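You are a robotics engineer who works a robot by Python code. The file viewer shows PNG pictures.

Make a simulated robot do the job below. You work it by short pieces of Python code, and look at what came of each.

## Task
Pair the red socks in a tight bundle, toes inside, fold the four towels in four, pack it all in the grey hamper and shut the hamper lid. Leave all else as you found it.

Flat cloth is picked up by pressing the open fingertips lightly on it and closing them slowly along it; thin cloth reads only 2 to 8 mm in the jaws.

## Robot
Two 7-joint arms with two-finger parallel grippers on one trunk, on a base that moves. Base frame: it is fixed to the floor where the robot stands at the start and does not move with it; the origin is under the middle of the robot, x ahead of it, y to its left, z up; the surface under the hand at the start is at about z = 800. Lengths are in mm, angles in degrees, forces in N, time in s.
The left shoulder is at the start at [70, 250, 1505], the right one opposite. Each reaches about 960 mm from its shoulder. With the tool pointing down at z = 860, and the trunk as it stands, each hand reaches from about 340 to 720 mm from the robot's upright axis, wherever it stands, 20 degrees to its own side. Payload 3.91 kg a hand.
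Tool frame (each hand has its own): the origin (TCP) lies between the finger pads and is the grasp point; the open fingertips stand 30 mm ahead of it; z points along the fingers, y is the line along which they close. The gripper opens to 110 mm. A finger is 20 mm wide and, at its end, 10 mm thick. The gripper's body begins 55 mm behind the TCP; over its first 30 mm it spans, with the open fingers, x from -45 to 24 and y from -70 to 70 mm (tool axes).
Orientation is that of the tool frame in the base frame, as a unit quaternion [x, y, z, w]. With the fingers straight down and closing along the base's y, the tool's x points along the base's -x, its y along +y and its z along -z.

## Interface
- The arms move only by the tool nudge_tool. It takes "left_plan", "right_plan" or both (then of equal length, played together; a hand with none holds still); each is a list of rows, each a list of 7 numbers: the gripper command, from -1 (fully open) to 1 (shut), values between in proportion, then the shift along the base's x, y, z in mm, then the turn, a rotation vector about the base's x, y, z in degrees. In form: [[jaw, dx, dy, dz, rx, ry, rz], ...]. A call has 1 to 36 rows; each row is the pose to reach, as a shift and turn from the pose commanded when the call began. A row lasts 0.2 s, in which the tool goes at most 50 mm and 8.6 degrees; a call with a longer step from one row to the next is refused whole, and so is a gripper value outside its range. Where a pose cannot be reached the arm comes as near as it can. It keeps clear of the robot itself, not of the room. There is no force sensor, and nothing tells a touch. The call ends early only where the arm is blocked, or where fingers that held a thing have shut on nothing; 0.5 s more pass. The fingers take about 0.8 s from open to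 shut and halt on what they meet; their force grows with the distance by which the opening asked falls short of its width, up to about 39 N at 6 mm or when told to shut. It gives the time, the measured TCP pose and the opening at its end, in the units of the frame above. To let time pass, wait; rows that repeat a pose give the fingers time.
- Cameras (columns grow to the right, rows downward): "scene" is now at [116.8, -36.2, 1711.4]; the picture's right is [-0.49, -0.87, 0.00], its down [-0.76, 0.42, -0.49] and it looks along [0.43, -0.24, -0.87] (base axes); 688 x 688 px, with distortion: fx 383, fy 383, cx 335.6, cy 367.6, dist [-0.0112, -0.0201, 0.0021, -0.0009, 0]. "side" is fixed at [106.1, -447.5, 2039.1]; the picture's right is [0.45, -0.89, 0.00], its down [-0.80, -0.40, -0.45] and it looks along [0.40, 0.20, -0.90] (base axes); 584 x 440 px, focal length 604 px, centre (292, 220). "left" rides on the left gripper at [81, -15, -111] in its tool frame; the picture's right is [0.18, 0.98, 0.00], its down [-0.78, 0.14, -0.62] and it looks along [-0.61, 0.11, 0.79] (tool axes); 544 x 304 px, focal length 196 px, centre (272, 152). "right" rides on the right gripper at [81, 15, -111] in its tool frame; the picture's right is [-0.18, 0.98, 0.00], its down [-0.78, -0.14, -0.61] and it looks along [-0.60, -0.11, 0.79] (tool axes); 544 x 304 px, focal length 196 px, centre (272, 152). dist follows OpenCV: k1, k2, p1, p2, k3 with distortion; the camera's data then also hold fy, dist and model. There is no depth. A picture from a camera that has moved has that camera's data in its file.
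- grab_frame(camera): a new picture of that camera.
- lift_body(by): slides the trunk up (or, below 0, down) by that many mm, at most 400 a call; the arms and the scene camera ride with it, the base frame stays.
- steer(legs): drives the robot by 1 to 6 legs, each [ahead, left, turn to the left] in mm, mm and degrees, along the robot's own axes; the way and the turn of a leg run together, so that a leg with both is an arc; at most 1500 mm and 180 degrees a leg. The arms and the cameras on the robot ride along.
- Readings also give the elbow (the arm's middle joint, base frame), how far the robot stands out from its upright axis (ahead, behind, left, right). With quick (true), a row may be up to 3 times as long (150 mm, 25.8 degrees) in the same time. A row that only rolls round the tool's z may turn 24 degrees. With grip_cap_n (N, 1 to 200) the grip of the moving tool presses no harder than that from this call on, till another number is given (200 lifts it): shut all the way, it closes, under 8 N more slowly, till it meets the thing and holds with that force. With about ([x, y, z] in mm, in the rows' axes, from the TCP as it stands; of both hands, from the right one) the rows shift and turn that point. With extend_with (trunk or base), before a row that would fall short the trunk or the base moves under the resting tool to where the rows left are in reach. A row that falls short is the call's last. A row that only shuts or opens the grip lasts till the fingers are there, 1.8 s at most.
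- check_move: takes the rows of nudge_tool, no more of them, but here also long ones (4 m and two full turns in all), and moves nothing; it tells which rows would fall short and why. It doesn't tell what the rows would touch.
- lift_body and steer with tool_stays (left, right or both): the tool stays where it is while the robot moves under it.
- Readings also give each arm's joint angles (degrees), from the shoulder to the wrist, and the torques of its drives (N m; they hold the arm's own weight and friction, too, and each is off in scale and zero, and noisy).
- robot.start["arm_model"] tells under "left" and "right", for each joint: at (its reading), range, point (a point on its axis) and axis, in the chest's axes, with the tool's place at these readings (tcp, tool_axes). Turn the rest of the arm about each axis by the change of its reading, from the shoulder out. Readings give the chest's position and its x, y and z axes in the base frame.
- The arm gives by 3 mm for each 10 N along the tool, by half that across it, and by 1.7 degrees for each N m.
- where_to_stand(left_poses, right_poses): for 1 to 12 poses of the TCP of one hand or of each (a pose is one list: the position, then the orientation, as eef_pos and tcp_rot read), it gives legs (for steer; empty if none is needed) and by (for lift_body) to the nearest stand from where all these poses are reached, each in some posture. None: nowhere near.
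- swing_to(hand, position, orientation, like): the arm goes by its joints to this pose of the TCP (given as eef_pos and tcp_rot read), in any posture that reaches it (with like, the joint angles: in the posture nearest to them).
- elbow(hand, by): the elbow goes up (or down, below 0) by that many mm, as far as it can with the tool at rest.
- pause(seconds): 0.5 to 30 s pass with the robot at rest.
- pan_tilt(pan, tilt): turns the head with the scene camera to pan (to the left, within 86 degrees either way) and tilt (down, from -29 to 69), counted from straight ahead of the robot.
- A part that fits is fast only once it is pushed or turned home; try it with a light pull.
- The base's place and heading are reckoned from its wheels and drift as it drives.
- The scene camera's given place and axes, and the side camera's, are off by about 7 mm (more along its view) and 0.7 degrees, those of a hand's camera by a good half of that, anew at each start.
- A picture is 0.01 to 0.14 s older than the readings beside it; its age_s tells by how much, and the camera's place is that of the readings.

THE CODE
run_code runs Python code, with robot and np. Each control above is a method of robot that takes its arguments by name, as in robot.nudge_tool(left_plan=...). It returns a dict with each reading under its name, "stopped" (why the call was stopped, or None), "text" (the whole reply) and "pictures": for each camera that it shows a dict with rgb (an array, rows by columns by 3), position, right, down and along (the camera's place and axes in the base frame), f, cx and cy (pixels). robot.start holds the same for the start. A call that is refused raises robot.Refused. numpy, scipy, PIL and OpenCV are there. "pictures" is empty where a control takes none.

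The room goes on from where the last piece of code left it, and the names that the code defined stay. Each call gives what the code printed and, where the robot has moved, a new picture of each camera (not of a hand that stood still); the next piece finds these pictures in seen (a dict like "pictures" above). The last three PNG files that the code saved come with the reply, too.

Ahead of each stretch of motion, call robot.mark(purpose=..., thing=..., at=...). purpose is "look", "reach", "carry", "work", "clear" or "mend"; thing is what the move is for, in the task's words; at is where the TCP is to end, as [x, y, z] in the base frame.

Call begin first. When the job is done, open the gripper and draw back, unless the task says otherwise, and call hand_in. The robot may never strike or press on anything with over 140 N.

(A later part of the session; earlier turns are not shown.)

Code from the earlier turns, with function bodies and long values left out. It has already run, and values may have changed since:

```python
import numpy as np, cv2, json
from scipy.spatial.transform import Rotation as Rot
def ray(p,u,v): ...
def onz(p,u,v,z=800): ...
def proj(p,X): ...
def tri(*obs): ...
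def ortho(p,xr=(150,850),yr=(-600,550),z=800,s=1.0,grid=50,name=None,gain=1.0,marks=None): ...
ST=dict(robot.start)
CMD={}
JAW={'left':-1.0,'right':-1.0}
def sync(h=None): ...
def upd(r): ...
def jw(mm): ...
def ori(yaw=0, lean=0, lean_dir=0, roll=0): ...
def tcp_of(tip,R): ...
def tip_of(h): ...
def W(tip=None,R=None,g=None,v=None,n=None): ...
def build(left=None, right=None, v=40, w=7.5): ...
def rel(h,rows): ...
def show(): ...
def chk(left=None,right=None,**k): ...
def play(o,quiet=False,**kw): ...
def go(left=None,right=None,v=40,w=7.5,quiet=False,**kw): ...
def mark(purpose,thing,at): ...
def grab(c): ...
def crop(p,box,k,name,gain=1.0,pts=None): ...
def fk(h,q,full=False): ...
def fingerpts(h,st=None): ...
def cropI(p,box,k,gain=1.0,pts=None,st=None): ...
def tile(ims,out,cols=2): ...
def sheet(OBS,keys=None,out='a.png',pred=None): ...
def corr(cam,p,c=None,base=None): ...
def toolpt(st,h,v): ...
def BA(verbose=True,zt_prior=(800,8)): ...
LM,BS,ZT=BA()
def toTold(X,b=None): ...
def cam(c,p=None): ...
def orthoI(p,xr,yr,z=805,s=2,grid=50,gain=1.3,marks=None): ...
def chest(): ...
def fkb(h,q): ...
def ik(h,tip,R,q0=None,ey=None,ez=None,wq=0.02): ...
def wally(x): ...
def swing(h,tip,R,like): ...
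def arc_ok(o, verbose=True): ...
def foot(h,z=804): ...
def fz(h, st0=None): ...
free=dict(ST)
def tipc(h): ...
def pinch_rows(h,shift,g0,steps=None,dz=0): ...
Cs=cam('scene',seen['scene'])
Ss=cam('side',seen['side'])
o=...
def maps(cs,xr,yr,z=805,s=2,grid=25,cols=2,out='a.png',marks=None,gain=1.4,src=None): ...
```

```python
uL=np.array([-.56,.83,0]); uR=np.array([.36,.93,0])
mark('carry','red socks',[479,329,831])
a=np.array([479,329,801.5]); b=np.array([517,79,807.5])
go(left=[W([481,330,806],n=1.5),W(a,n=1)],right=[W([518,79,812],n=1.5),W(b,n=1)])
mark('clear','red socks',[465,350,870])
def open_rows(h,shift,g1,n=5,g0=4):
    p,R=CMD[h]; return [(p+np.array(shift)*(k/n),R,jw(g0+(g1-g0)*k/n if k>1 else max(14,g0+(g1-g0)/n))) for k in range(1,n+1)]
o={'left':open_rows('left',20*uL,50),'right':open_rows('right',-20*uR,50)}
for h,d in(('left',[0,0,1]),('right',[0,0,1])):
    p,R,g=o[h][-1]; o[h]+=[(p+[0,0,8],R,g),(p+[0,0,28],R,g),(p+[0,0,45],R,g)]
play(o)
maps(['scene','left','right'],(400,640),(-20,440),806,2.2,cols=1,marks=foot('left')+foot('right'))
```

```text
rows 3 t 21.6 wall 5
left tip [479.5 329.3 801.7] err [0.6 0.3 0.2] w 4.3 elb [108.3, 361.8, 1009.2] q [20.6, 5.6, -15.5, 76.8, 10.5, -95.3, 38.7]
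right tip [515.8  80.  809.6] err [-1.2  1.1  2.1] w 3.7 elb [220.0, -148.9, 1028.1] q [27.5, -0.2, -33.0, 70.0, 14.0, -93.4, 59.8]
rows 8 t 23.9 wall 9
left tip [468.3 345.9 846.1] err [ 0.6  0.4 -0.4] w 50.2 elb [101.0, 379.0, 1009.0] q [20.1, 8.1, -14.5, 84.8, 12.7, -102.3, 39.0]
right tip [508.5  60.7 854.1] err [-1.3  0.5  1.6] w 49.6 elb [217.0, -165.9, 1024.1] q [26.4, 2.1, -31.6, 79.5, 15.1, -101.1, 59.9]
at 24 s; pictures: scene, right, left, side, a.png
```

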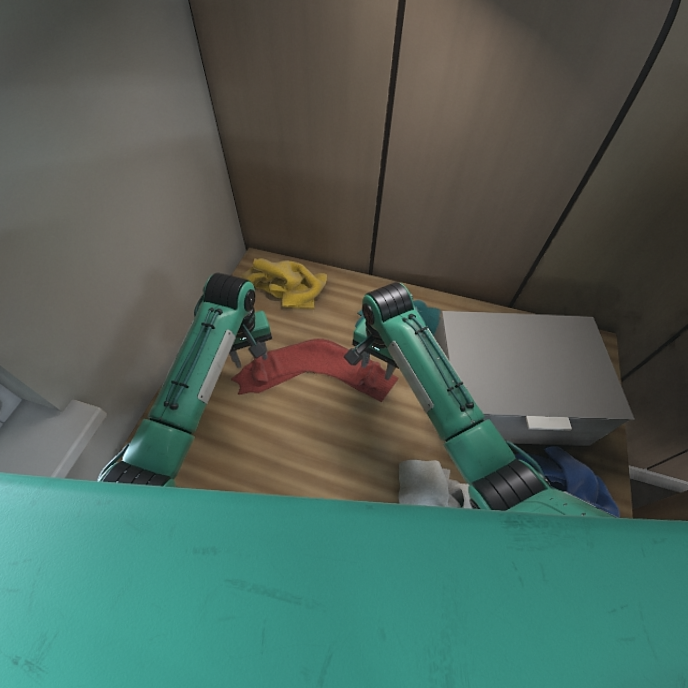

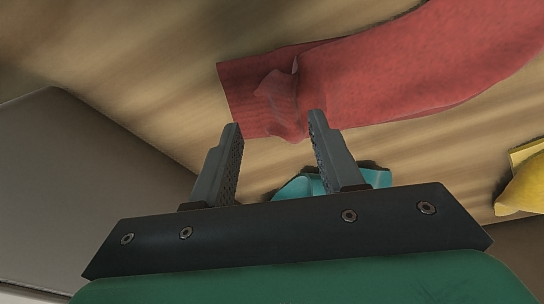

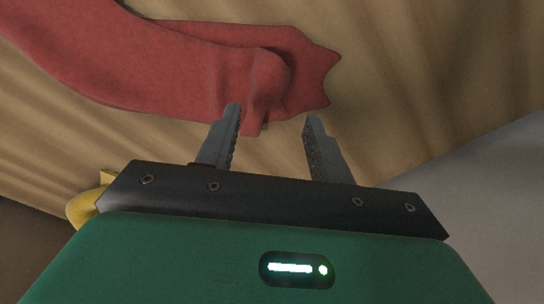

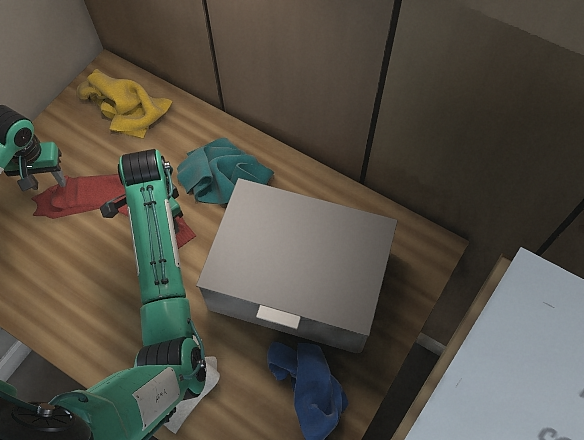

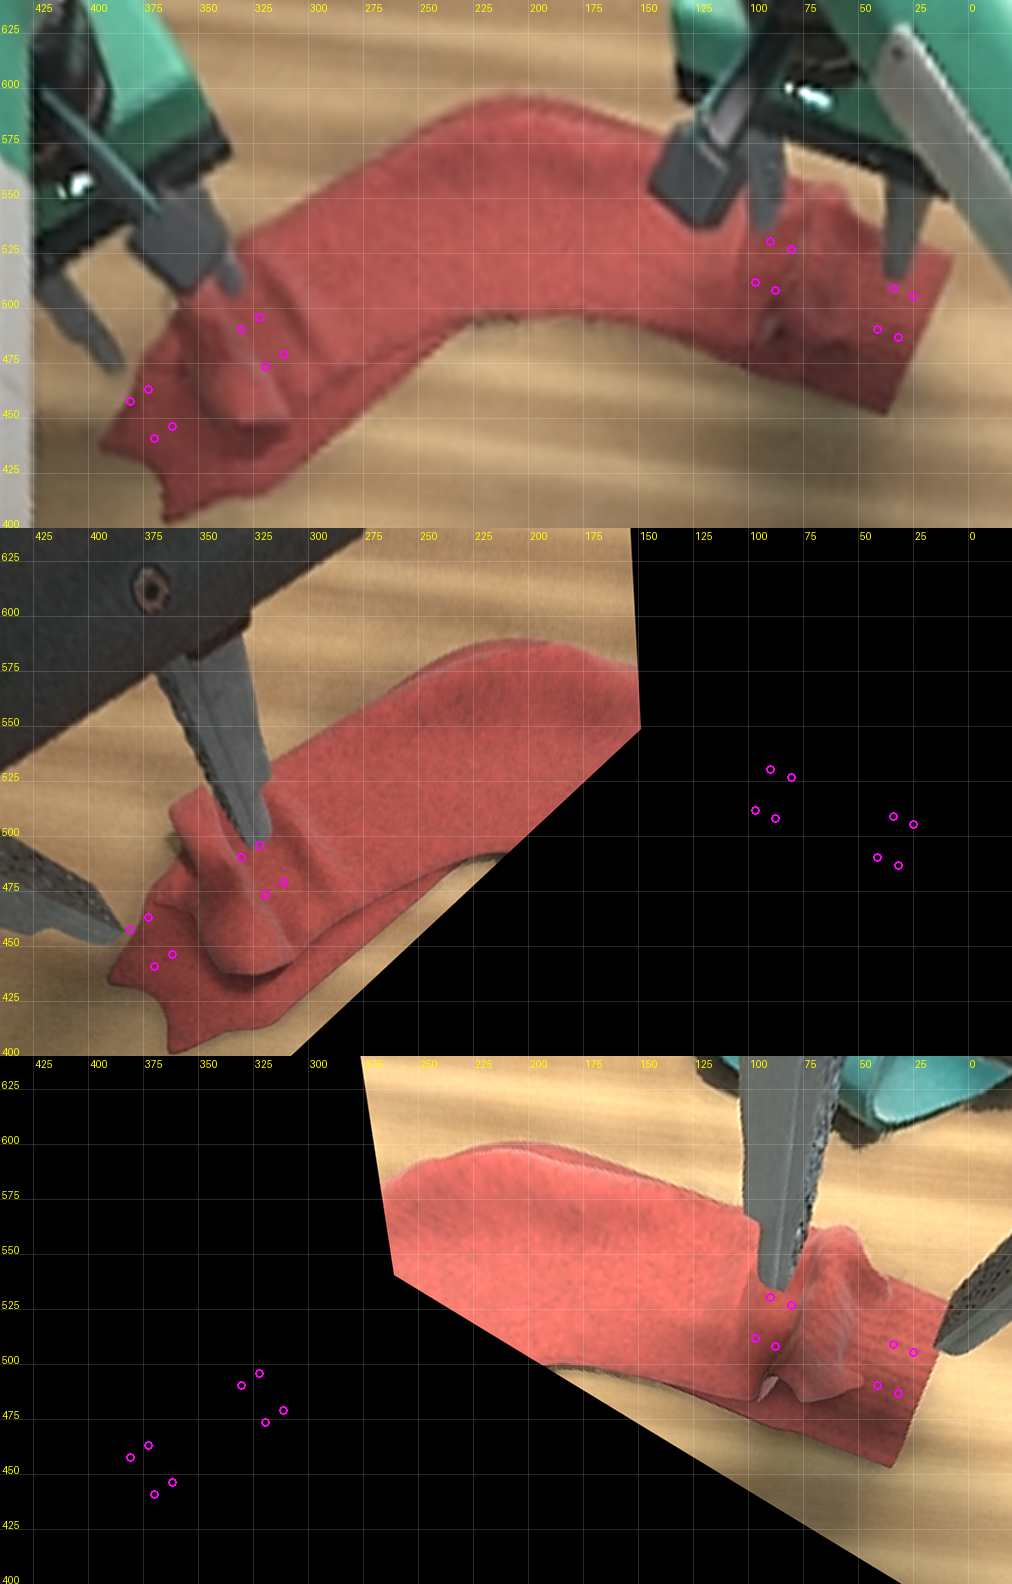

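```python
tile([cropI(grab('left'),(170,0,360,150),6,1.8),cropI(grab('right'),(190,20,380,170),6,1.5)],'a.png',1)
tile([cropI(grab('side'),(25,160,125,230),8,1.5),cropI(grab('scene'),(220,340,320,410),8,1.6),cropI(grab('scene'),(320,340,420,410),8,1.6)],'b.png',2)
```

```text
at 24 s; pictures: a.png, b.png
```

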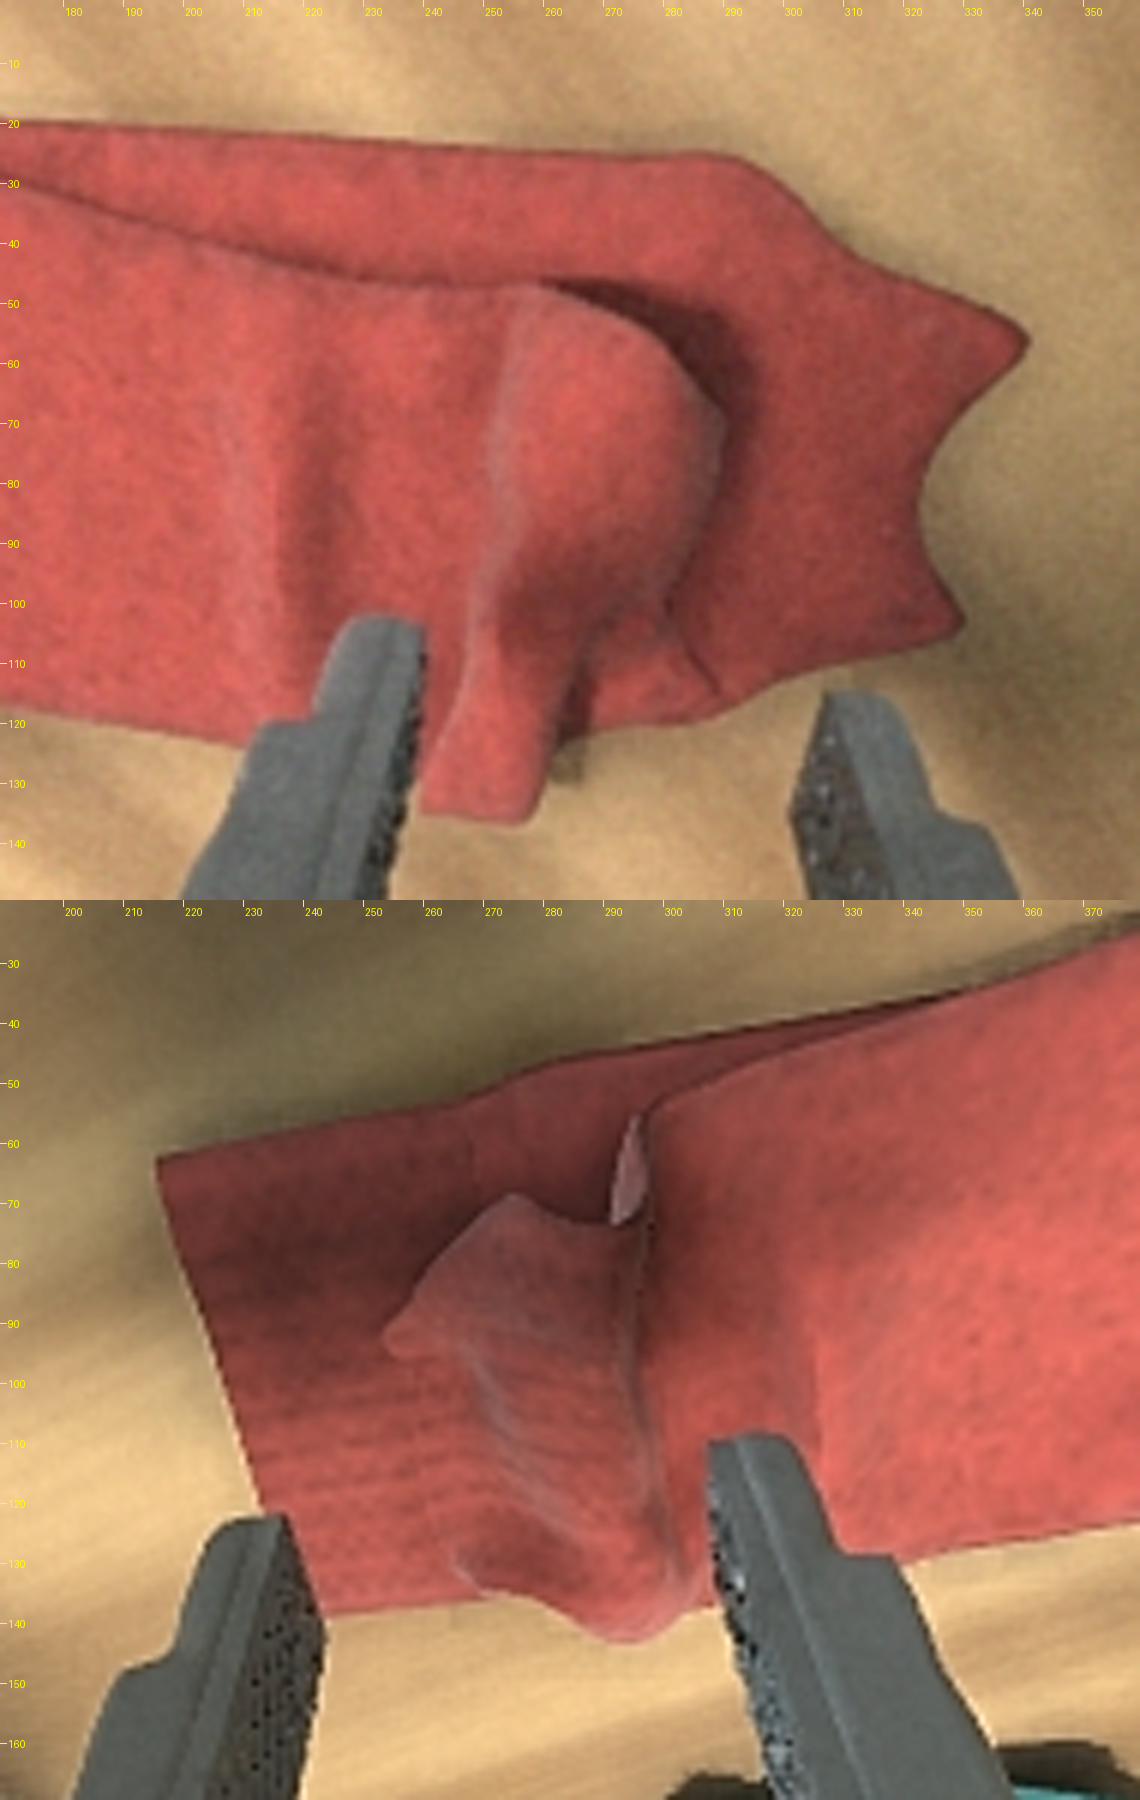

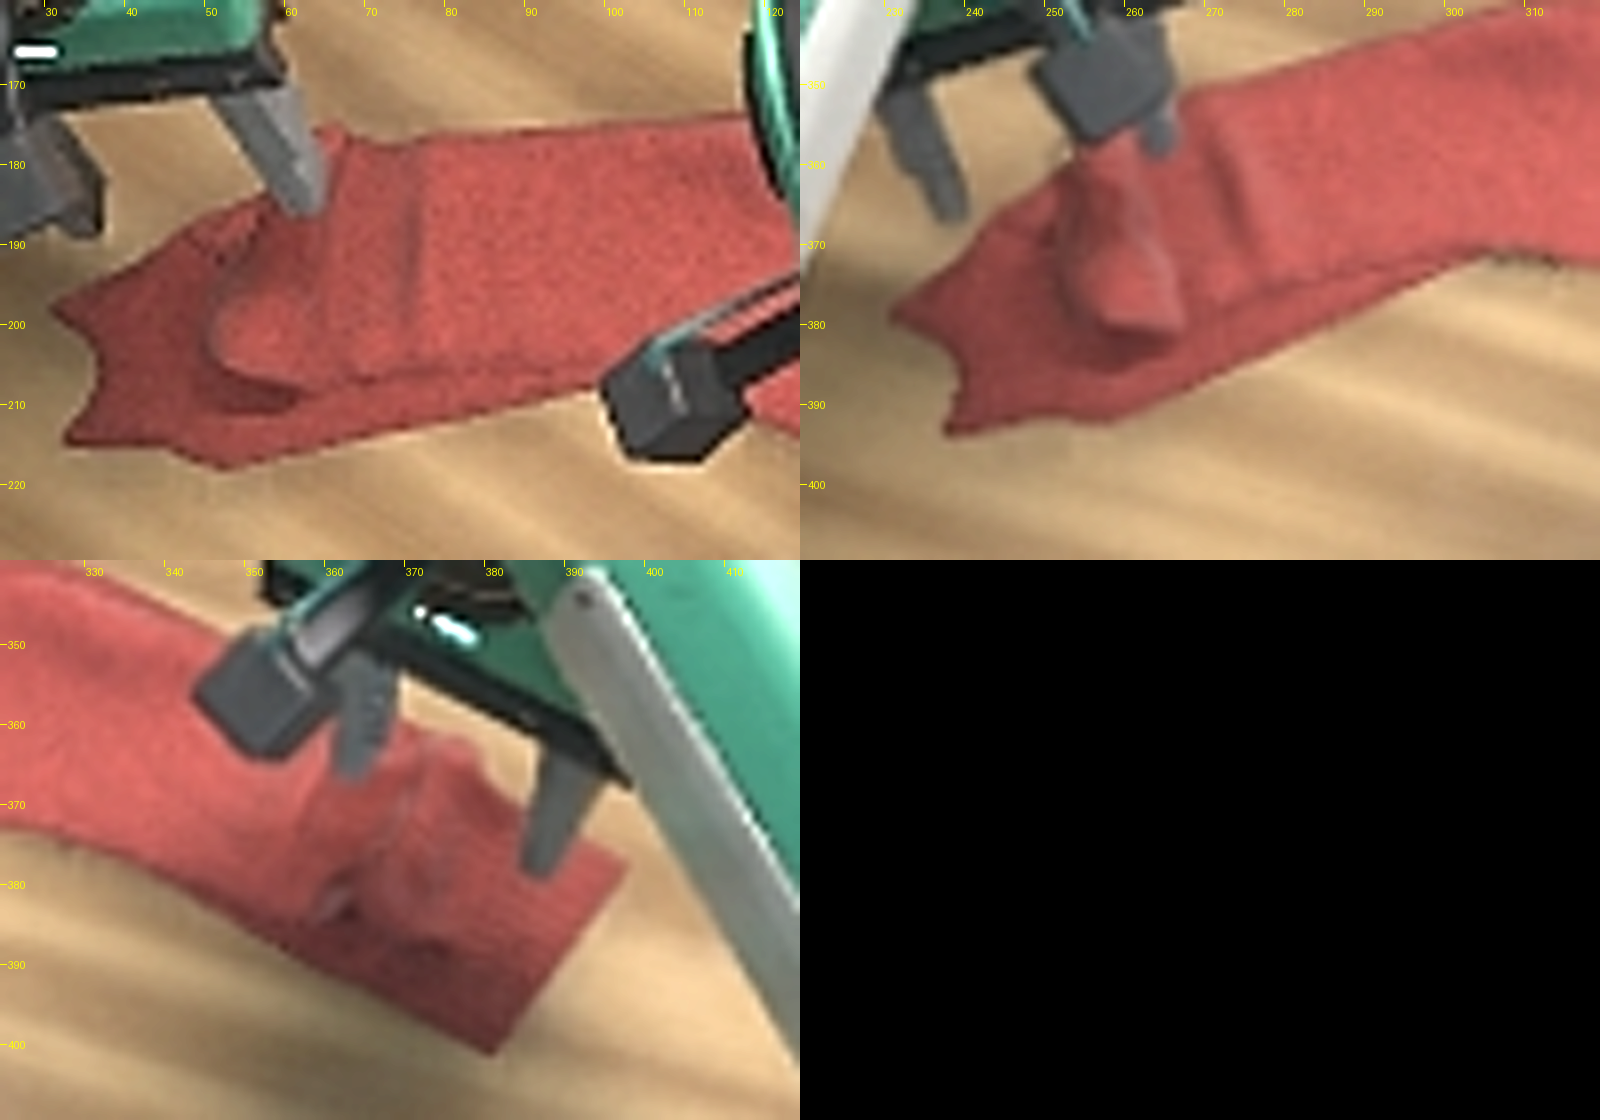

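```python
u=np.array([-.56,.83,0])
R1=ori(34,2.5,-56)
mark('reach','red socks',[448,347,828])
o=build(left=[W([452,347,838],R1,70),W([448,347,815],R1,72,v=15),W([448,347,797.5],v=8)],right=[W([490,40,900],g=60),W([410,-50,940],ori(-10,10,0)),W([320,-130,950],ori(0,15,0))])
arc_ok(o); play(o)
maps(['scene','left'],(380,560),(260,440),804,3.8,marks=foot('left'))
```

```text
left elbow end [ 73.4 378.3 998. ] wall gap 203 min z 998 ik err 0.0 q6 -101.0 q7 38.0 39.0
right elbow end [  46.6 -405.  1041. ] wall gap 747 min z 1007 ik err 0.0 q6 -111.0 q7 50.0 60.0
rows 8 t 26.1 wall 5
left tip [449.  346.2 797.9] err [ 1.1 -0.9  0.4] w 70.7 elb [72.9, 377.0, 998.0] q [15.7, 8.3, -13.3, 82.8, 13.2, -94.9, 38.3]
right tip [ 318.8 -130.   950.8] err [-1.1  0.1  0.8] w 60.5 elb [49.9, -410.0, 1041.8] q [-4.0, 35.3, -27.5, 137.1, 18.3, -102.8, 51.3]
at 26 s; pictures: scene, right, left, side, a.png
```

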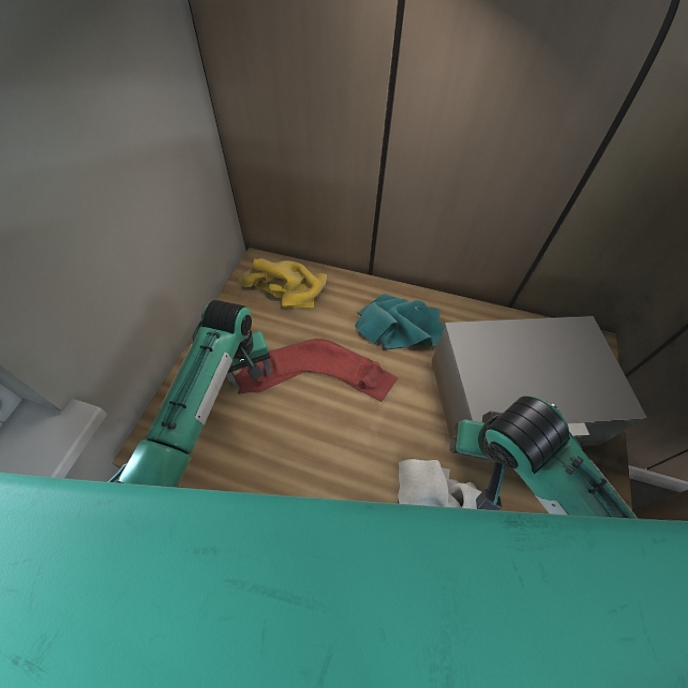

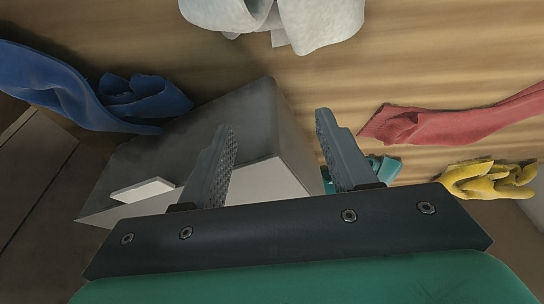

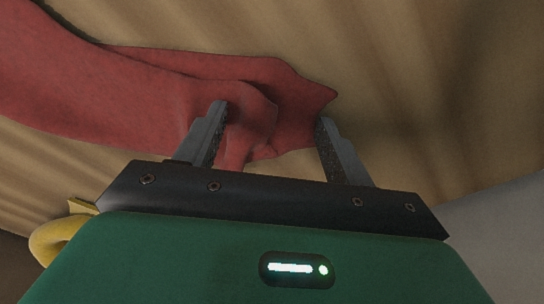

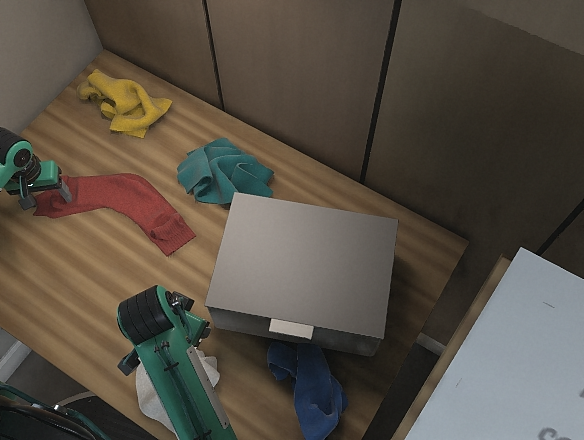

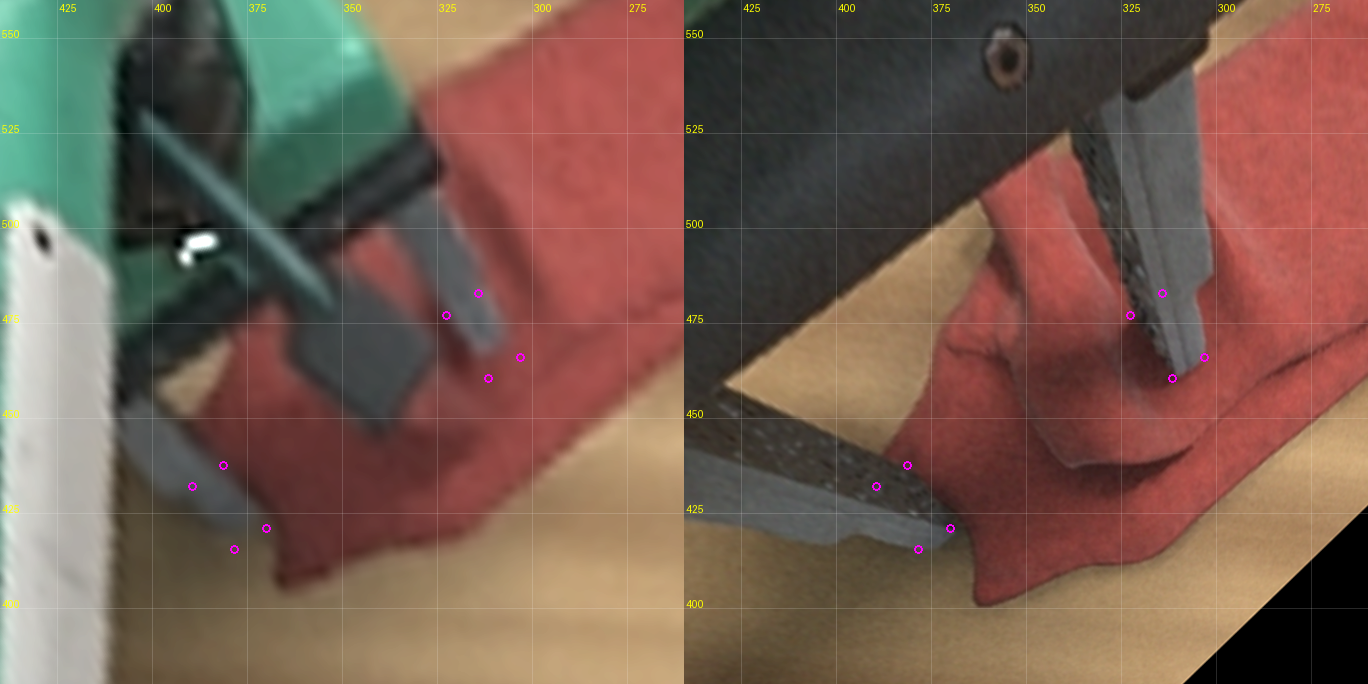

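```python
Ss=cam('side'); Cs=cam('scene')
H0={k:toTold(LM[k]) for k in('FL','BL','BR','FR')}
Hn=dict(FL=onz(Ss,206,305.3,945),BL=onz(Ss,234,193,945),BR=onz(Ss,398,219,945),FR=onz(Ss,384.5,338.5,945))
def hpose(H):
    c=np.mean(list(H.values()),0); d=H['BL']+H['BR']-H['FL']-H['FR']; e=H['FL']+H['BL']-H['FR']-H['BR']
    return c,np.degrees((np.arctan2(d[1],d[0])+np.arctan2(-e[0],e[1]))/2)
print(hpose(H0),hpose(Hn)); print({k:(Hn[k]-H0[k]) for k in H0})
HC,HA=hpose(Hn); LID=0.0
def body_pts(h,p,R,gmm):
    w=gmm/2; L=[]
    for s in(1,-1):
        for x in(-10,10):
            L+=[(x,s*w,30),(x,s*(w+10),30),(x,s*(w+18),0),(x,s*(w+22),-30),(x,s*(w+25),-55)]
    for x in(-45,-10,24):
        for y in(-80,-40,0,40,80):
            for z in(-55,-85,-115): L.append((x,y,z))
    cy=-15 if h=='left' else 15
    for x in(62,105):
        for y in(-20,20):
            for z in(-92,-140): L.append((x,cy+y,z))
    return p+R.apply(np.array(L,float))
def sd_box(P,c,R,half):
    q=np.abs(R.inv().apply(P-c))-half
    return np.linalg.norm(np.maximum(q,0),axis=1)+np.minimum(q.max(1),0)
def gaps(P,rad=0):
    Rh=Rot.from_euler('z',HA,degrees=True); c=np.array([HC[0],HC[1],872.]); g={}
    if LID<5:
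        g['hamper']=min(sd_box(P,c,Rh,np.array([123,169,74])).min(),sd_box(P,c+Rh.apply([-135,0,73]),Rh,np.array([13,41,3])).min())
    else:
        g['hamper']=min(sd_box(P,c+Rh.apply(o),Rh,np.array(hf)).min() for o,hf in(((118,0,-1),(3,166,72)),((-118,0,-1),(3,166,72)),((0,163,-1),(121,3,72)),((0,-163,-1),(121,3,72))))
        Rl_=Rh*Rot.from_euler('y',LID,degrees=True); hg=c+Rh.apply([122,0,71])
        g['lid']=min(sd_box(P,hg+Rl_.apply([-122,0,0]),Rl_,np.array([123,169,3])).min(),sd_box(P,hg+Rl_.apply([-257,0,0]),Rl_,np.array([13,41,3])).min())
    g['wall']=min((wally(P[:,0])-P[:,1]).min(),(784+(P[:,1]+544.6)*0.0985-P[:,0]).min())
    g['sill']=sd_box(P,np.array([-265+3,600,985]),Rot.from_euler('z',-5.6,degrees=True),np.array([505,50,22])).min()
    g['easel']=(P[:,1]+600).min()
    return {k:v-rad for k,v in g.items()}
def safe(o,verbose=True,lim=8):
    ok=True; B={}
    for h,rows in o.items():
        q=np.array(ST[h+'_joint angles'],float); G={}; E=[]; B[h]=[]; prev=(CMD[h][0],CMD[h][1],JAW[h])
        for k,(p,R,g) in enumerate(rows):
            q,e,el=ik(h,p+30*R.apply([0,0,1]),R,q); pts=fkb(h,q)[2]; E.append(np.r_[el,e,q[5],q[6]])
            Pb=np.r_[body_pts(h,p,R,(1-g)*55),body_pts(h,(p+prev[0])/2,R,(1-g)*55)]; prev=(p,R,g)
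            arm=np.r_[np.linspace(pts[3],pts[5],9),[p-140*R.apply([0,0,1])]]; B[h].append((Pb,arm))
            for nm,PP,rad in(('hand',Pb,0),('arm',arm,50),('elbow',pts[3:4],65)):
                gg=gaps(PP,rad)
                zz=PP[:,2][(PP[:,0]>100)] if nm!='hand' else body_pts(h,p,R,0)[20:,2]
                if len(zz): gg['table']=zz.min()-rad-800
                for kk,v in gg.items():
                    if v<G.get(nm+'-'+kk,(1e9,))[0]: G[nm+'-'+kk]=(round(float(v)),k)
        E=np.array(E); near={k:v for k,v in G.items() if v[0]<45}
        if verbose: print(h,len(rows),'rows; elbow end',E[-1,:3],'ik err %.1f'%E[:,3].max(),'q6',E[:,4].min().round(),'q7',E[:,5].min().round(),E[:,5].max().round(),near)
        if any(v[0]<lim for v in G.values()) or E[:,3].max()>3: ok=False
    from scipy.spatial.distance import cdist
    for h in('left','right'):
        if h not in B:
            pts=fkb(h,ST[h+'_joint angles'])[2]; B[h]=[(body_pts(h,*CMD[h],(1-JAW[h])*55),np.linspace(pts[3],pts[5],9))]*len(next(iter(o.values())))
    d=min(min(cdist(a[0],b[0]).min()-8,cdist(a[1],b[1]).min()-100,cdist(a[0],b[1]).min()-50,cdist(a[1],b[0]).min()-50) for a,b in zip(B['left'],B['right']))
    if d<60 and verbose: print('hands gap %.0f'%d)
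    if d<lim: ok=False
    if not ok: print('NOT SAFE')
    return ok
def move(left=None,right=None,v=40,w=7.5,lim=8,**kw):
    o=build(left,right,v,w)
    return safe(o,lim=lim) and play(o,**kw)
cropI(Ss,(190,175,410,365),5,1.4,[proj(Ss,x) for x in Hn.values()]).save('a.png')
```

```text
(array([ 537.9, -244.5,  944. ]), np.float64(10.173272571748308)) (array([ 524.6, -264.3,  945. ]), np.float64(16.29880472875611))
{'FL': array([-25.6, -37.8,   1.4]), 'BL': array([-34.7, -10.8,   1. ]), 'BR': array([ 1.9, -2.2,  0.9]), 'FR': array([  4.9, -28. ,   0.7])}
at 26 s; pictures: a.png
```

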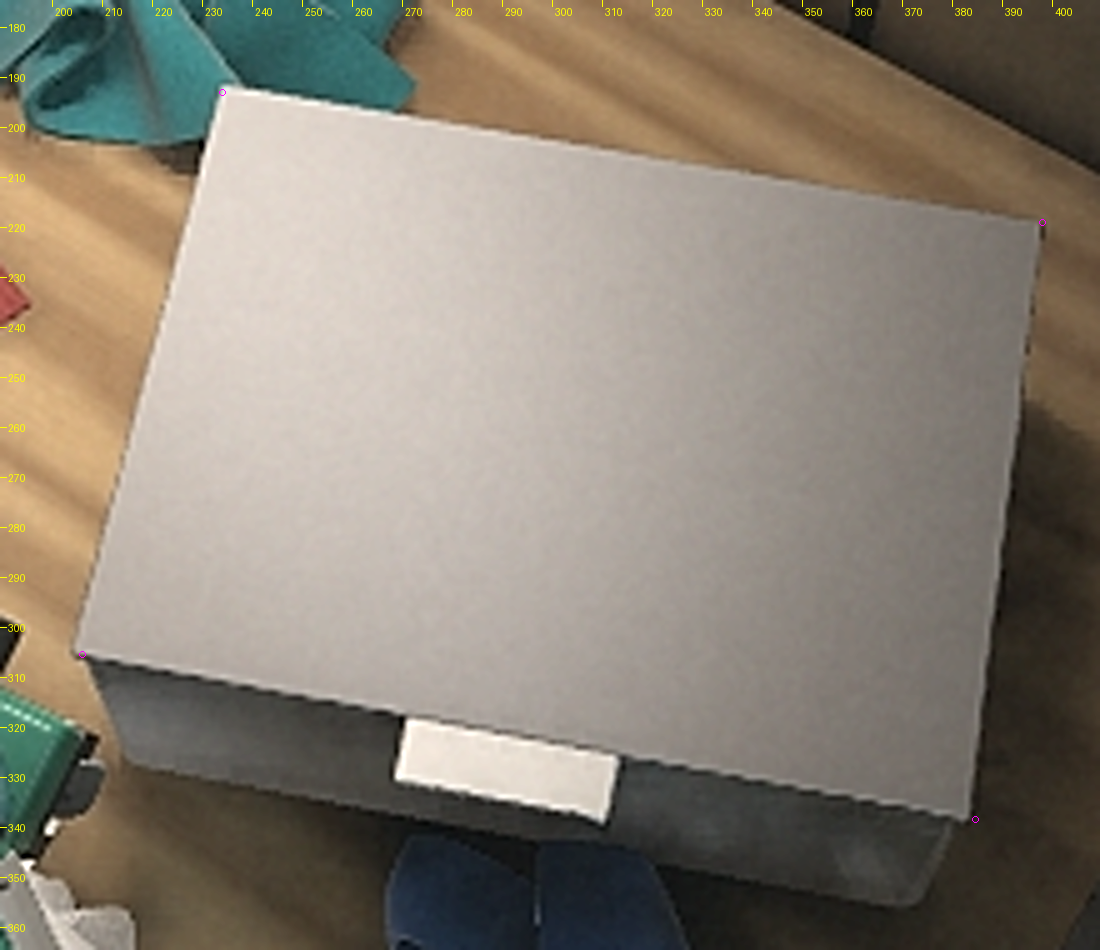

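```python
Hn=dict(FL=onz(Ss,204.5,305.7,945),BL=onz(Ss,233.7,191.7,945),BR=onz(Ss,398.2,219,945),FR=onz(Ss,383.2,338.5,945)); HC,HA=hpose(Hn); print(HC,HA)
def pinch(h,g0,shift=(0,0,0),down=0,step=8.5):
    p,R=CMD[h]; p=p-[0,0,down]; gs=list(np.linspace(g0,15,max(2,int(round((g0-15)/step))+1)))+[0,0]
    fr=[min(1,(g0-g)/(g0-6)) for g in gs]; fr=[(a+b)/2 for a,b in zip(fr,fr[1:]+[1])]
    rows=[(p+np.array(shift)*f,R,jw(g)) for g,f in zip(gs,fr)]
    return rows if down else rows[1:]
mark('work','red socks',[464,323,826])
play({'left':pinch('left',71,-28*u,2)})
cropI(grab('left'),(150,10,380,170),5,1.8).save('a.png')
```

```text
[ 524.5 -262.8  945. ] 15.982603242327306
rows 10 t 28.4 wall 12
left tip [463.7 324.  798.3] err [-0.   0.2  2.8] w 5.9 elb [87.0, 363.0, 1000.9] q [17.5, 6.1, -14.6, 80.4, 11.9, -94.1, 39.5]
right tip [ 318.4 -129.6  951.1] err [-1.6  0.4  1.1] w 60.5 elb [49.9, -410.0, 1041.8] q [-3.9, 35.2, -27.6, 137.1, 18.2, -102.9, 51.3]
at 28 s; pictures: scene, left, side, a.png
```

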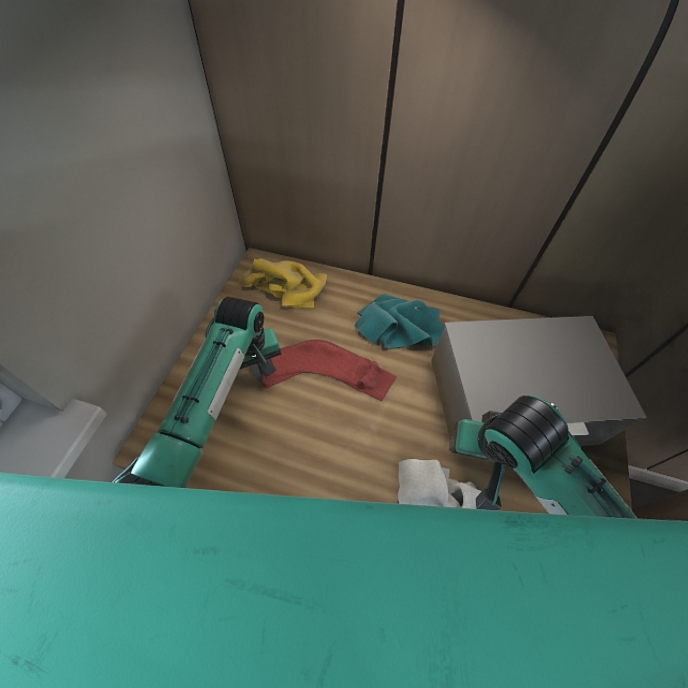

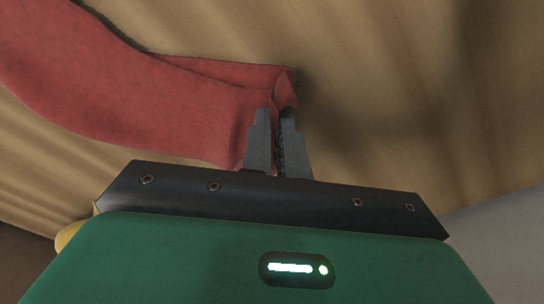

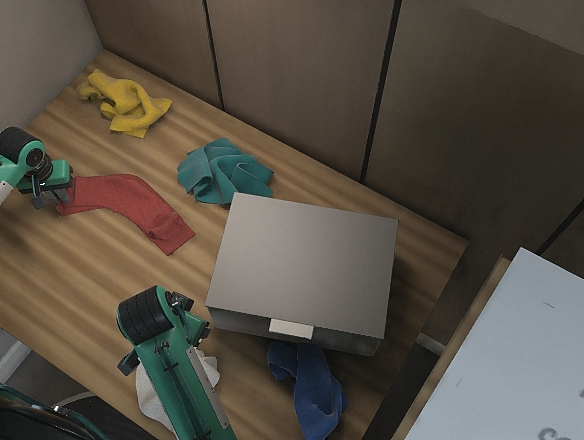

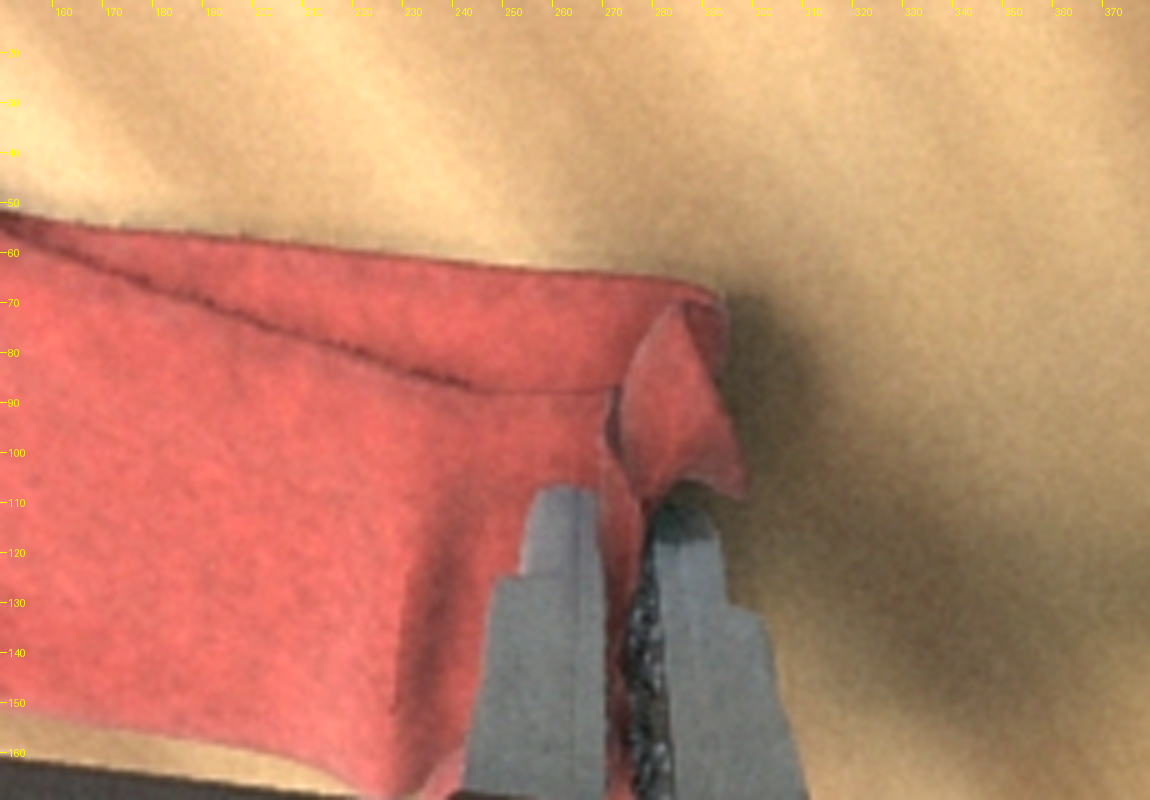

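```python
heel=np.array([546,201,0.])
def S_(s,z): return heel+s*u+[0,0,z]
Re=ori(34,33,124)
mark('work','red socks',tcp_of(S_(38,813),Re))
move(left=[W(S_(137,828),ori(34,3,124),v=18),W(S_(103,849),ori(34,14,124),v=18),W(S_(65,840),ori(34,25,124),v=18),W(S_(38,813),Re,v=16)])
cropI(grab('left'),(100,0,420,190),4,1.8).save('a.png')
```

```text
left 9 rows; elbow end [ 261.9  239.2 1129. ] ik err 0.0 q6 -109.0 q7 41.0 54.0 {'hand-table': (41, 8)}
rows 9 t 31.4 wall 19
left tip [524.7 232.5 812.7] err [-0.1  0.  -0.3] w 5.6 elb [253.9, 244.9, 1115.2] q [45.3, -13.3, -30.1, 29.1, -6.5, -101.4, 53.9]
right tip [ 318.8 -130.4  951.1] err [-1.2 -0.4  1.1] w 60.5 elb [49.9, -410.0, 1041.8] q [-4.0, 35.2, -27.6, 137.2, 18.2, -102.9, 51.3]
at 31 s; pictures: scene, left, side, a.png
```

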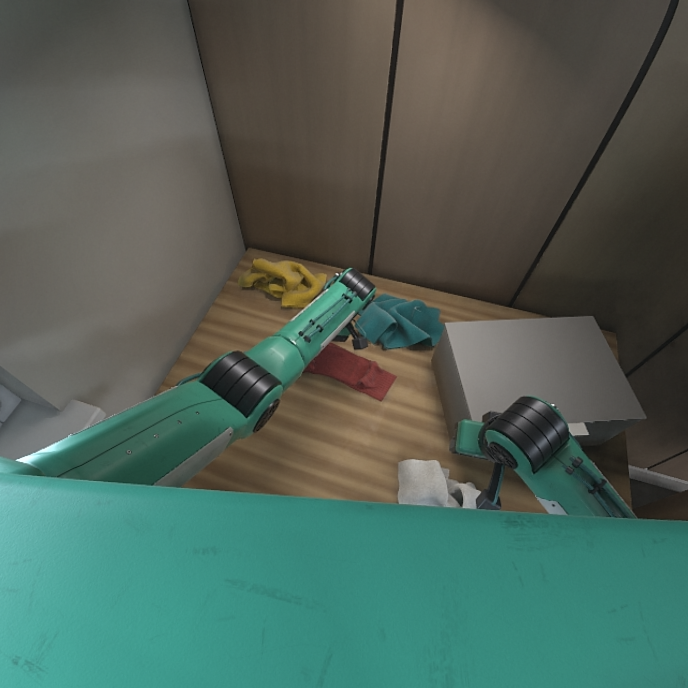

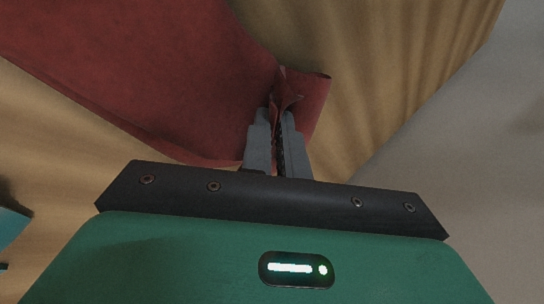

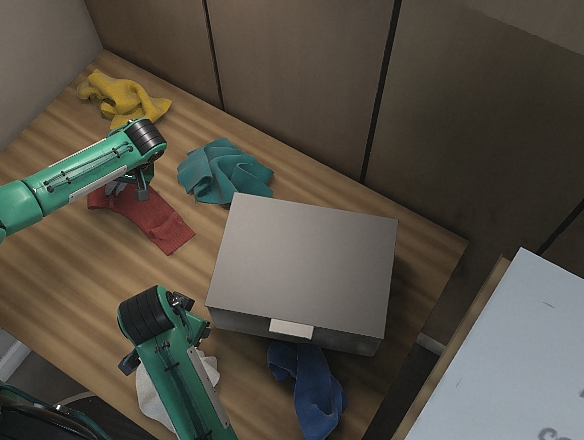

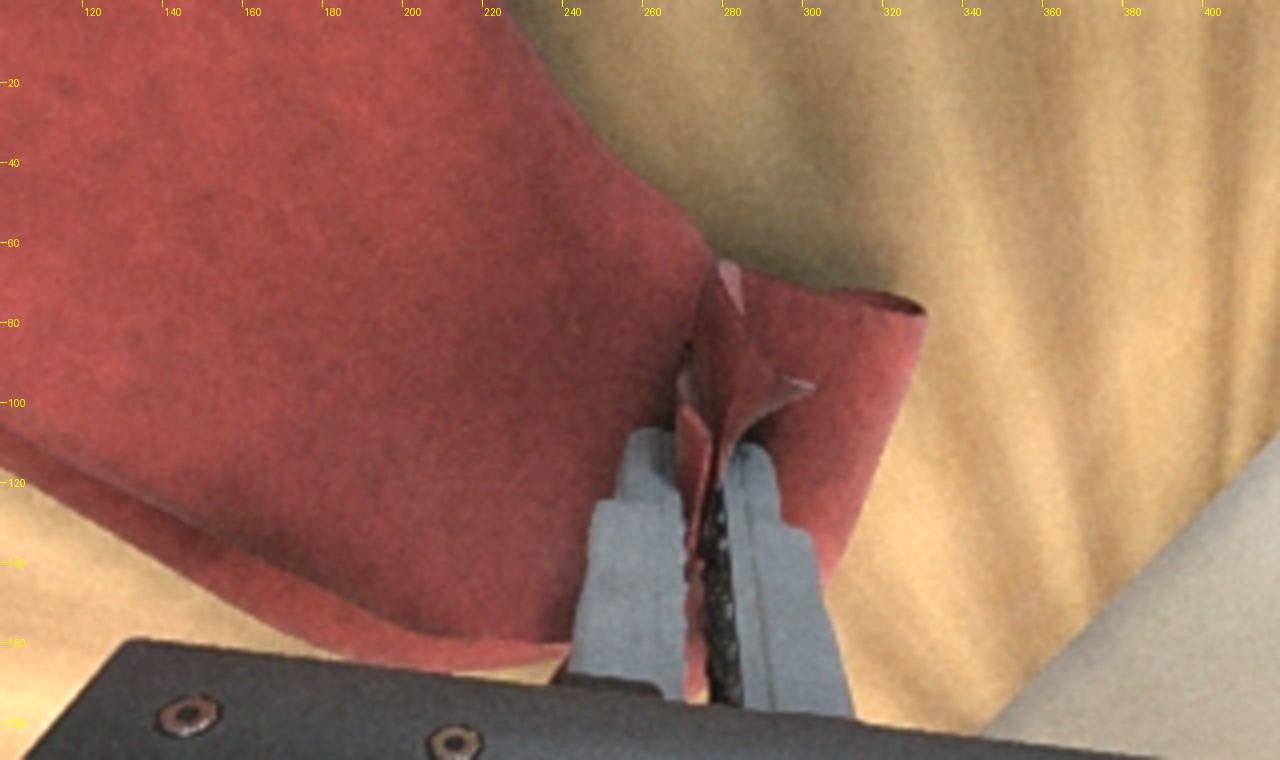

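```python
mark('clear','red socks',S_(75,890))
move(left=[W(S_(36,815),Re,20,n=1.5),W(S_(22,842),ori(34,27,124),22,v=16),W(S_(45,868),ori(34,10,124),35,v=25),W(S_(75,858),ori(34,0),50,v=25)])
maps(['scene','left','side'],(420,620),(120,340),808,3,marks=foot('left'))
```

```text
left 8 rows; elbow end [ 142.9  323.8 1021.4] ik err 0.0 q6 -107.0 q7 44.0 54.0 {'hand-table': (41, 0)}
rows 8 t 33.5 wall 6
left tip [504.1 263.  858.3] err [ 0.1 -0.4  0.3] w 50.5 elb [141.0, 327.0, 1020.8] q [25.1, 0.1, -18.4, 78.5, 7.7, -102.2, 44.4]
right tip [ 319.1 -130.6  950.8] err [-0.8 -0.6  0.8] w 60.5 elb [50.0, -410.0, 1043.0] q [-4.0, 35.3, -27.5, 137.1, 18.2, -102.8, 51.3]
at 34 s; pictures: scene, left, side, a.png
```

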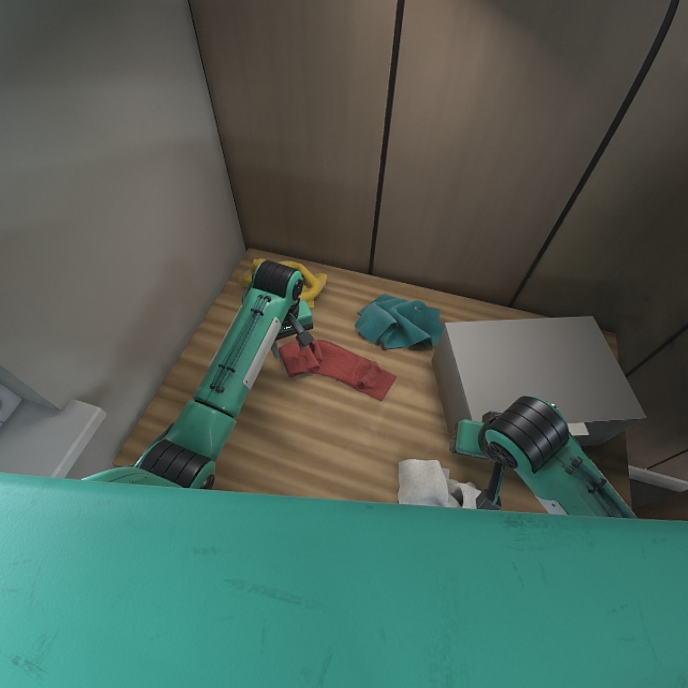

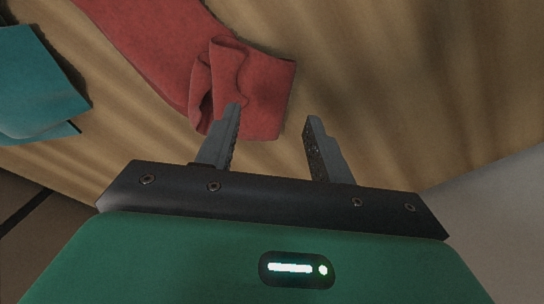

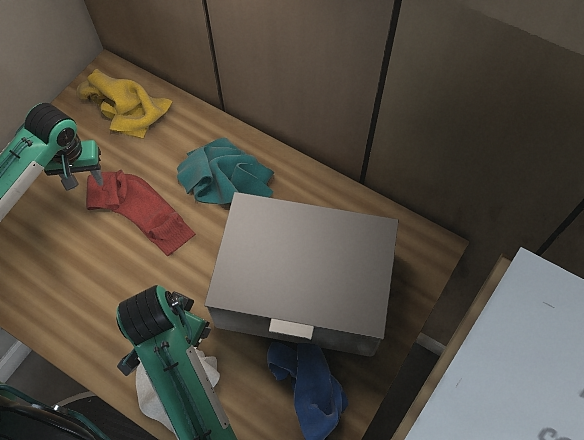

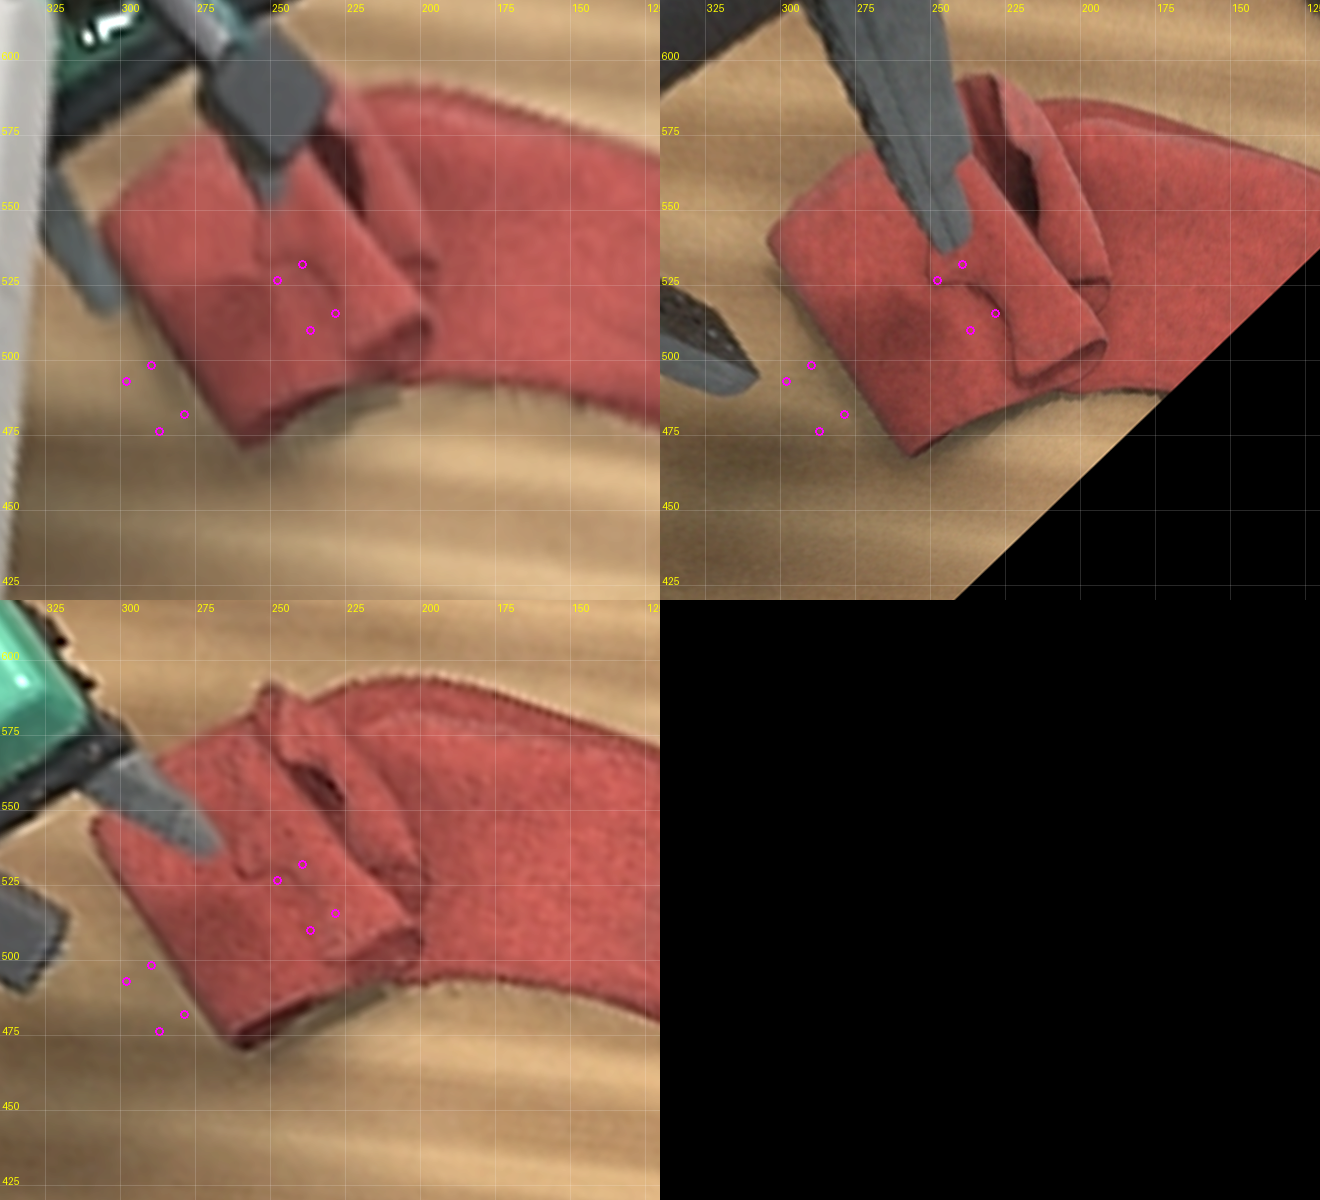

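```python
heel=np.array([551,200,0.]); u=np.array([-.52,.855,0]); v_=np.array([-.32,-.947,0])
R2=ori(33,4,-57)
mark('reach','red socks',S_(82,830))
if move(left=[W(S_(83,825),R2,42,v=20),W(S_(82,799.5),g=40,v=10)]):
    mark('work','red socks',S_(68,829))
    play({'left':pinch('left',40,-14*u,0.5)})
cropI(grab('left'),(100,0,420,190),4,1.8).save('a.png')
```

```text
left 5 rows; elbow end [ 132.5  330.3 1016.8] ik err 0.0 q6 -98.0 q7 41.0 43.0 {}
rows 5 t 35.0 wall 3
left tip [508.3 270.  801.8] err [-0.   0.   2.3] w 39.4 elb [129.9, 330.0, 1015.0] q [23.4, 0.7, -16.6, 71.9, 10.2, -91.5, 40.8]
right tip [ 318.5 -130.3  951.1] err [-1.5 -0.3  1.1] w 60.5 elb [50.0, -410.0, 1043.0] q [-4.0, 35.3, -27.6, 137.1, 18.2, -102.8, 51.3]
rows 6 t 36.3 wall 5
left tip [515.3 259.4 802.3] err [-0.4  1.3  3.3] w 7.1 elb [138.1, 324.1, 1018.7] q [24.4, -0.4, -17.1, 70.2, 9.7, -90.9, 41.5]
right tip [ 318.6 -130.1  951.1] err [-1.4 -0.1  1.1] w 60.5 elb [50.0, -410.0, 1043.0] q [-4.0, 35.2, -27.6, 137.1, 18.3, -102.8, 51.3]
at 36 s; pictures: scene, left, side, a.png
```

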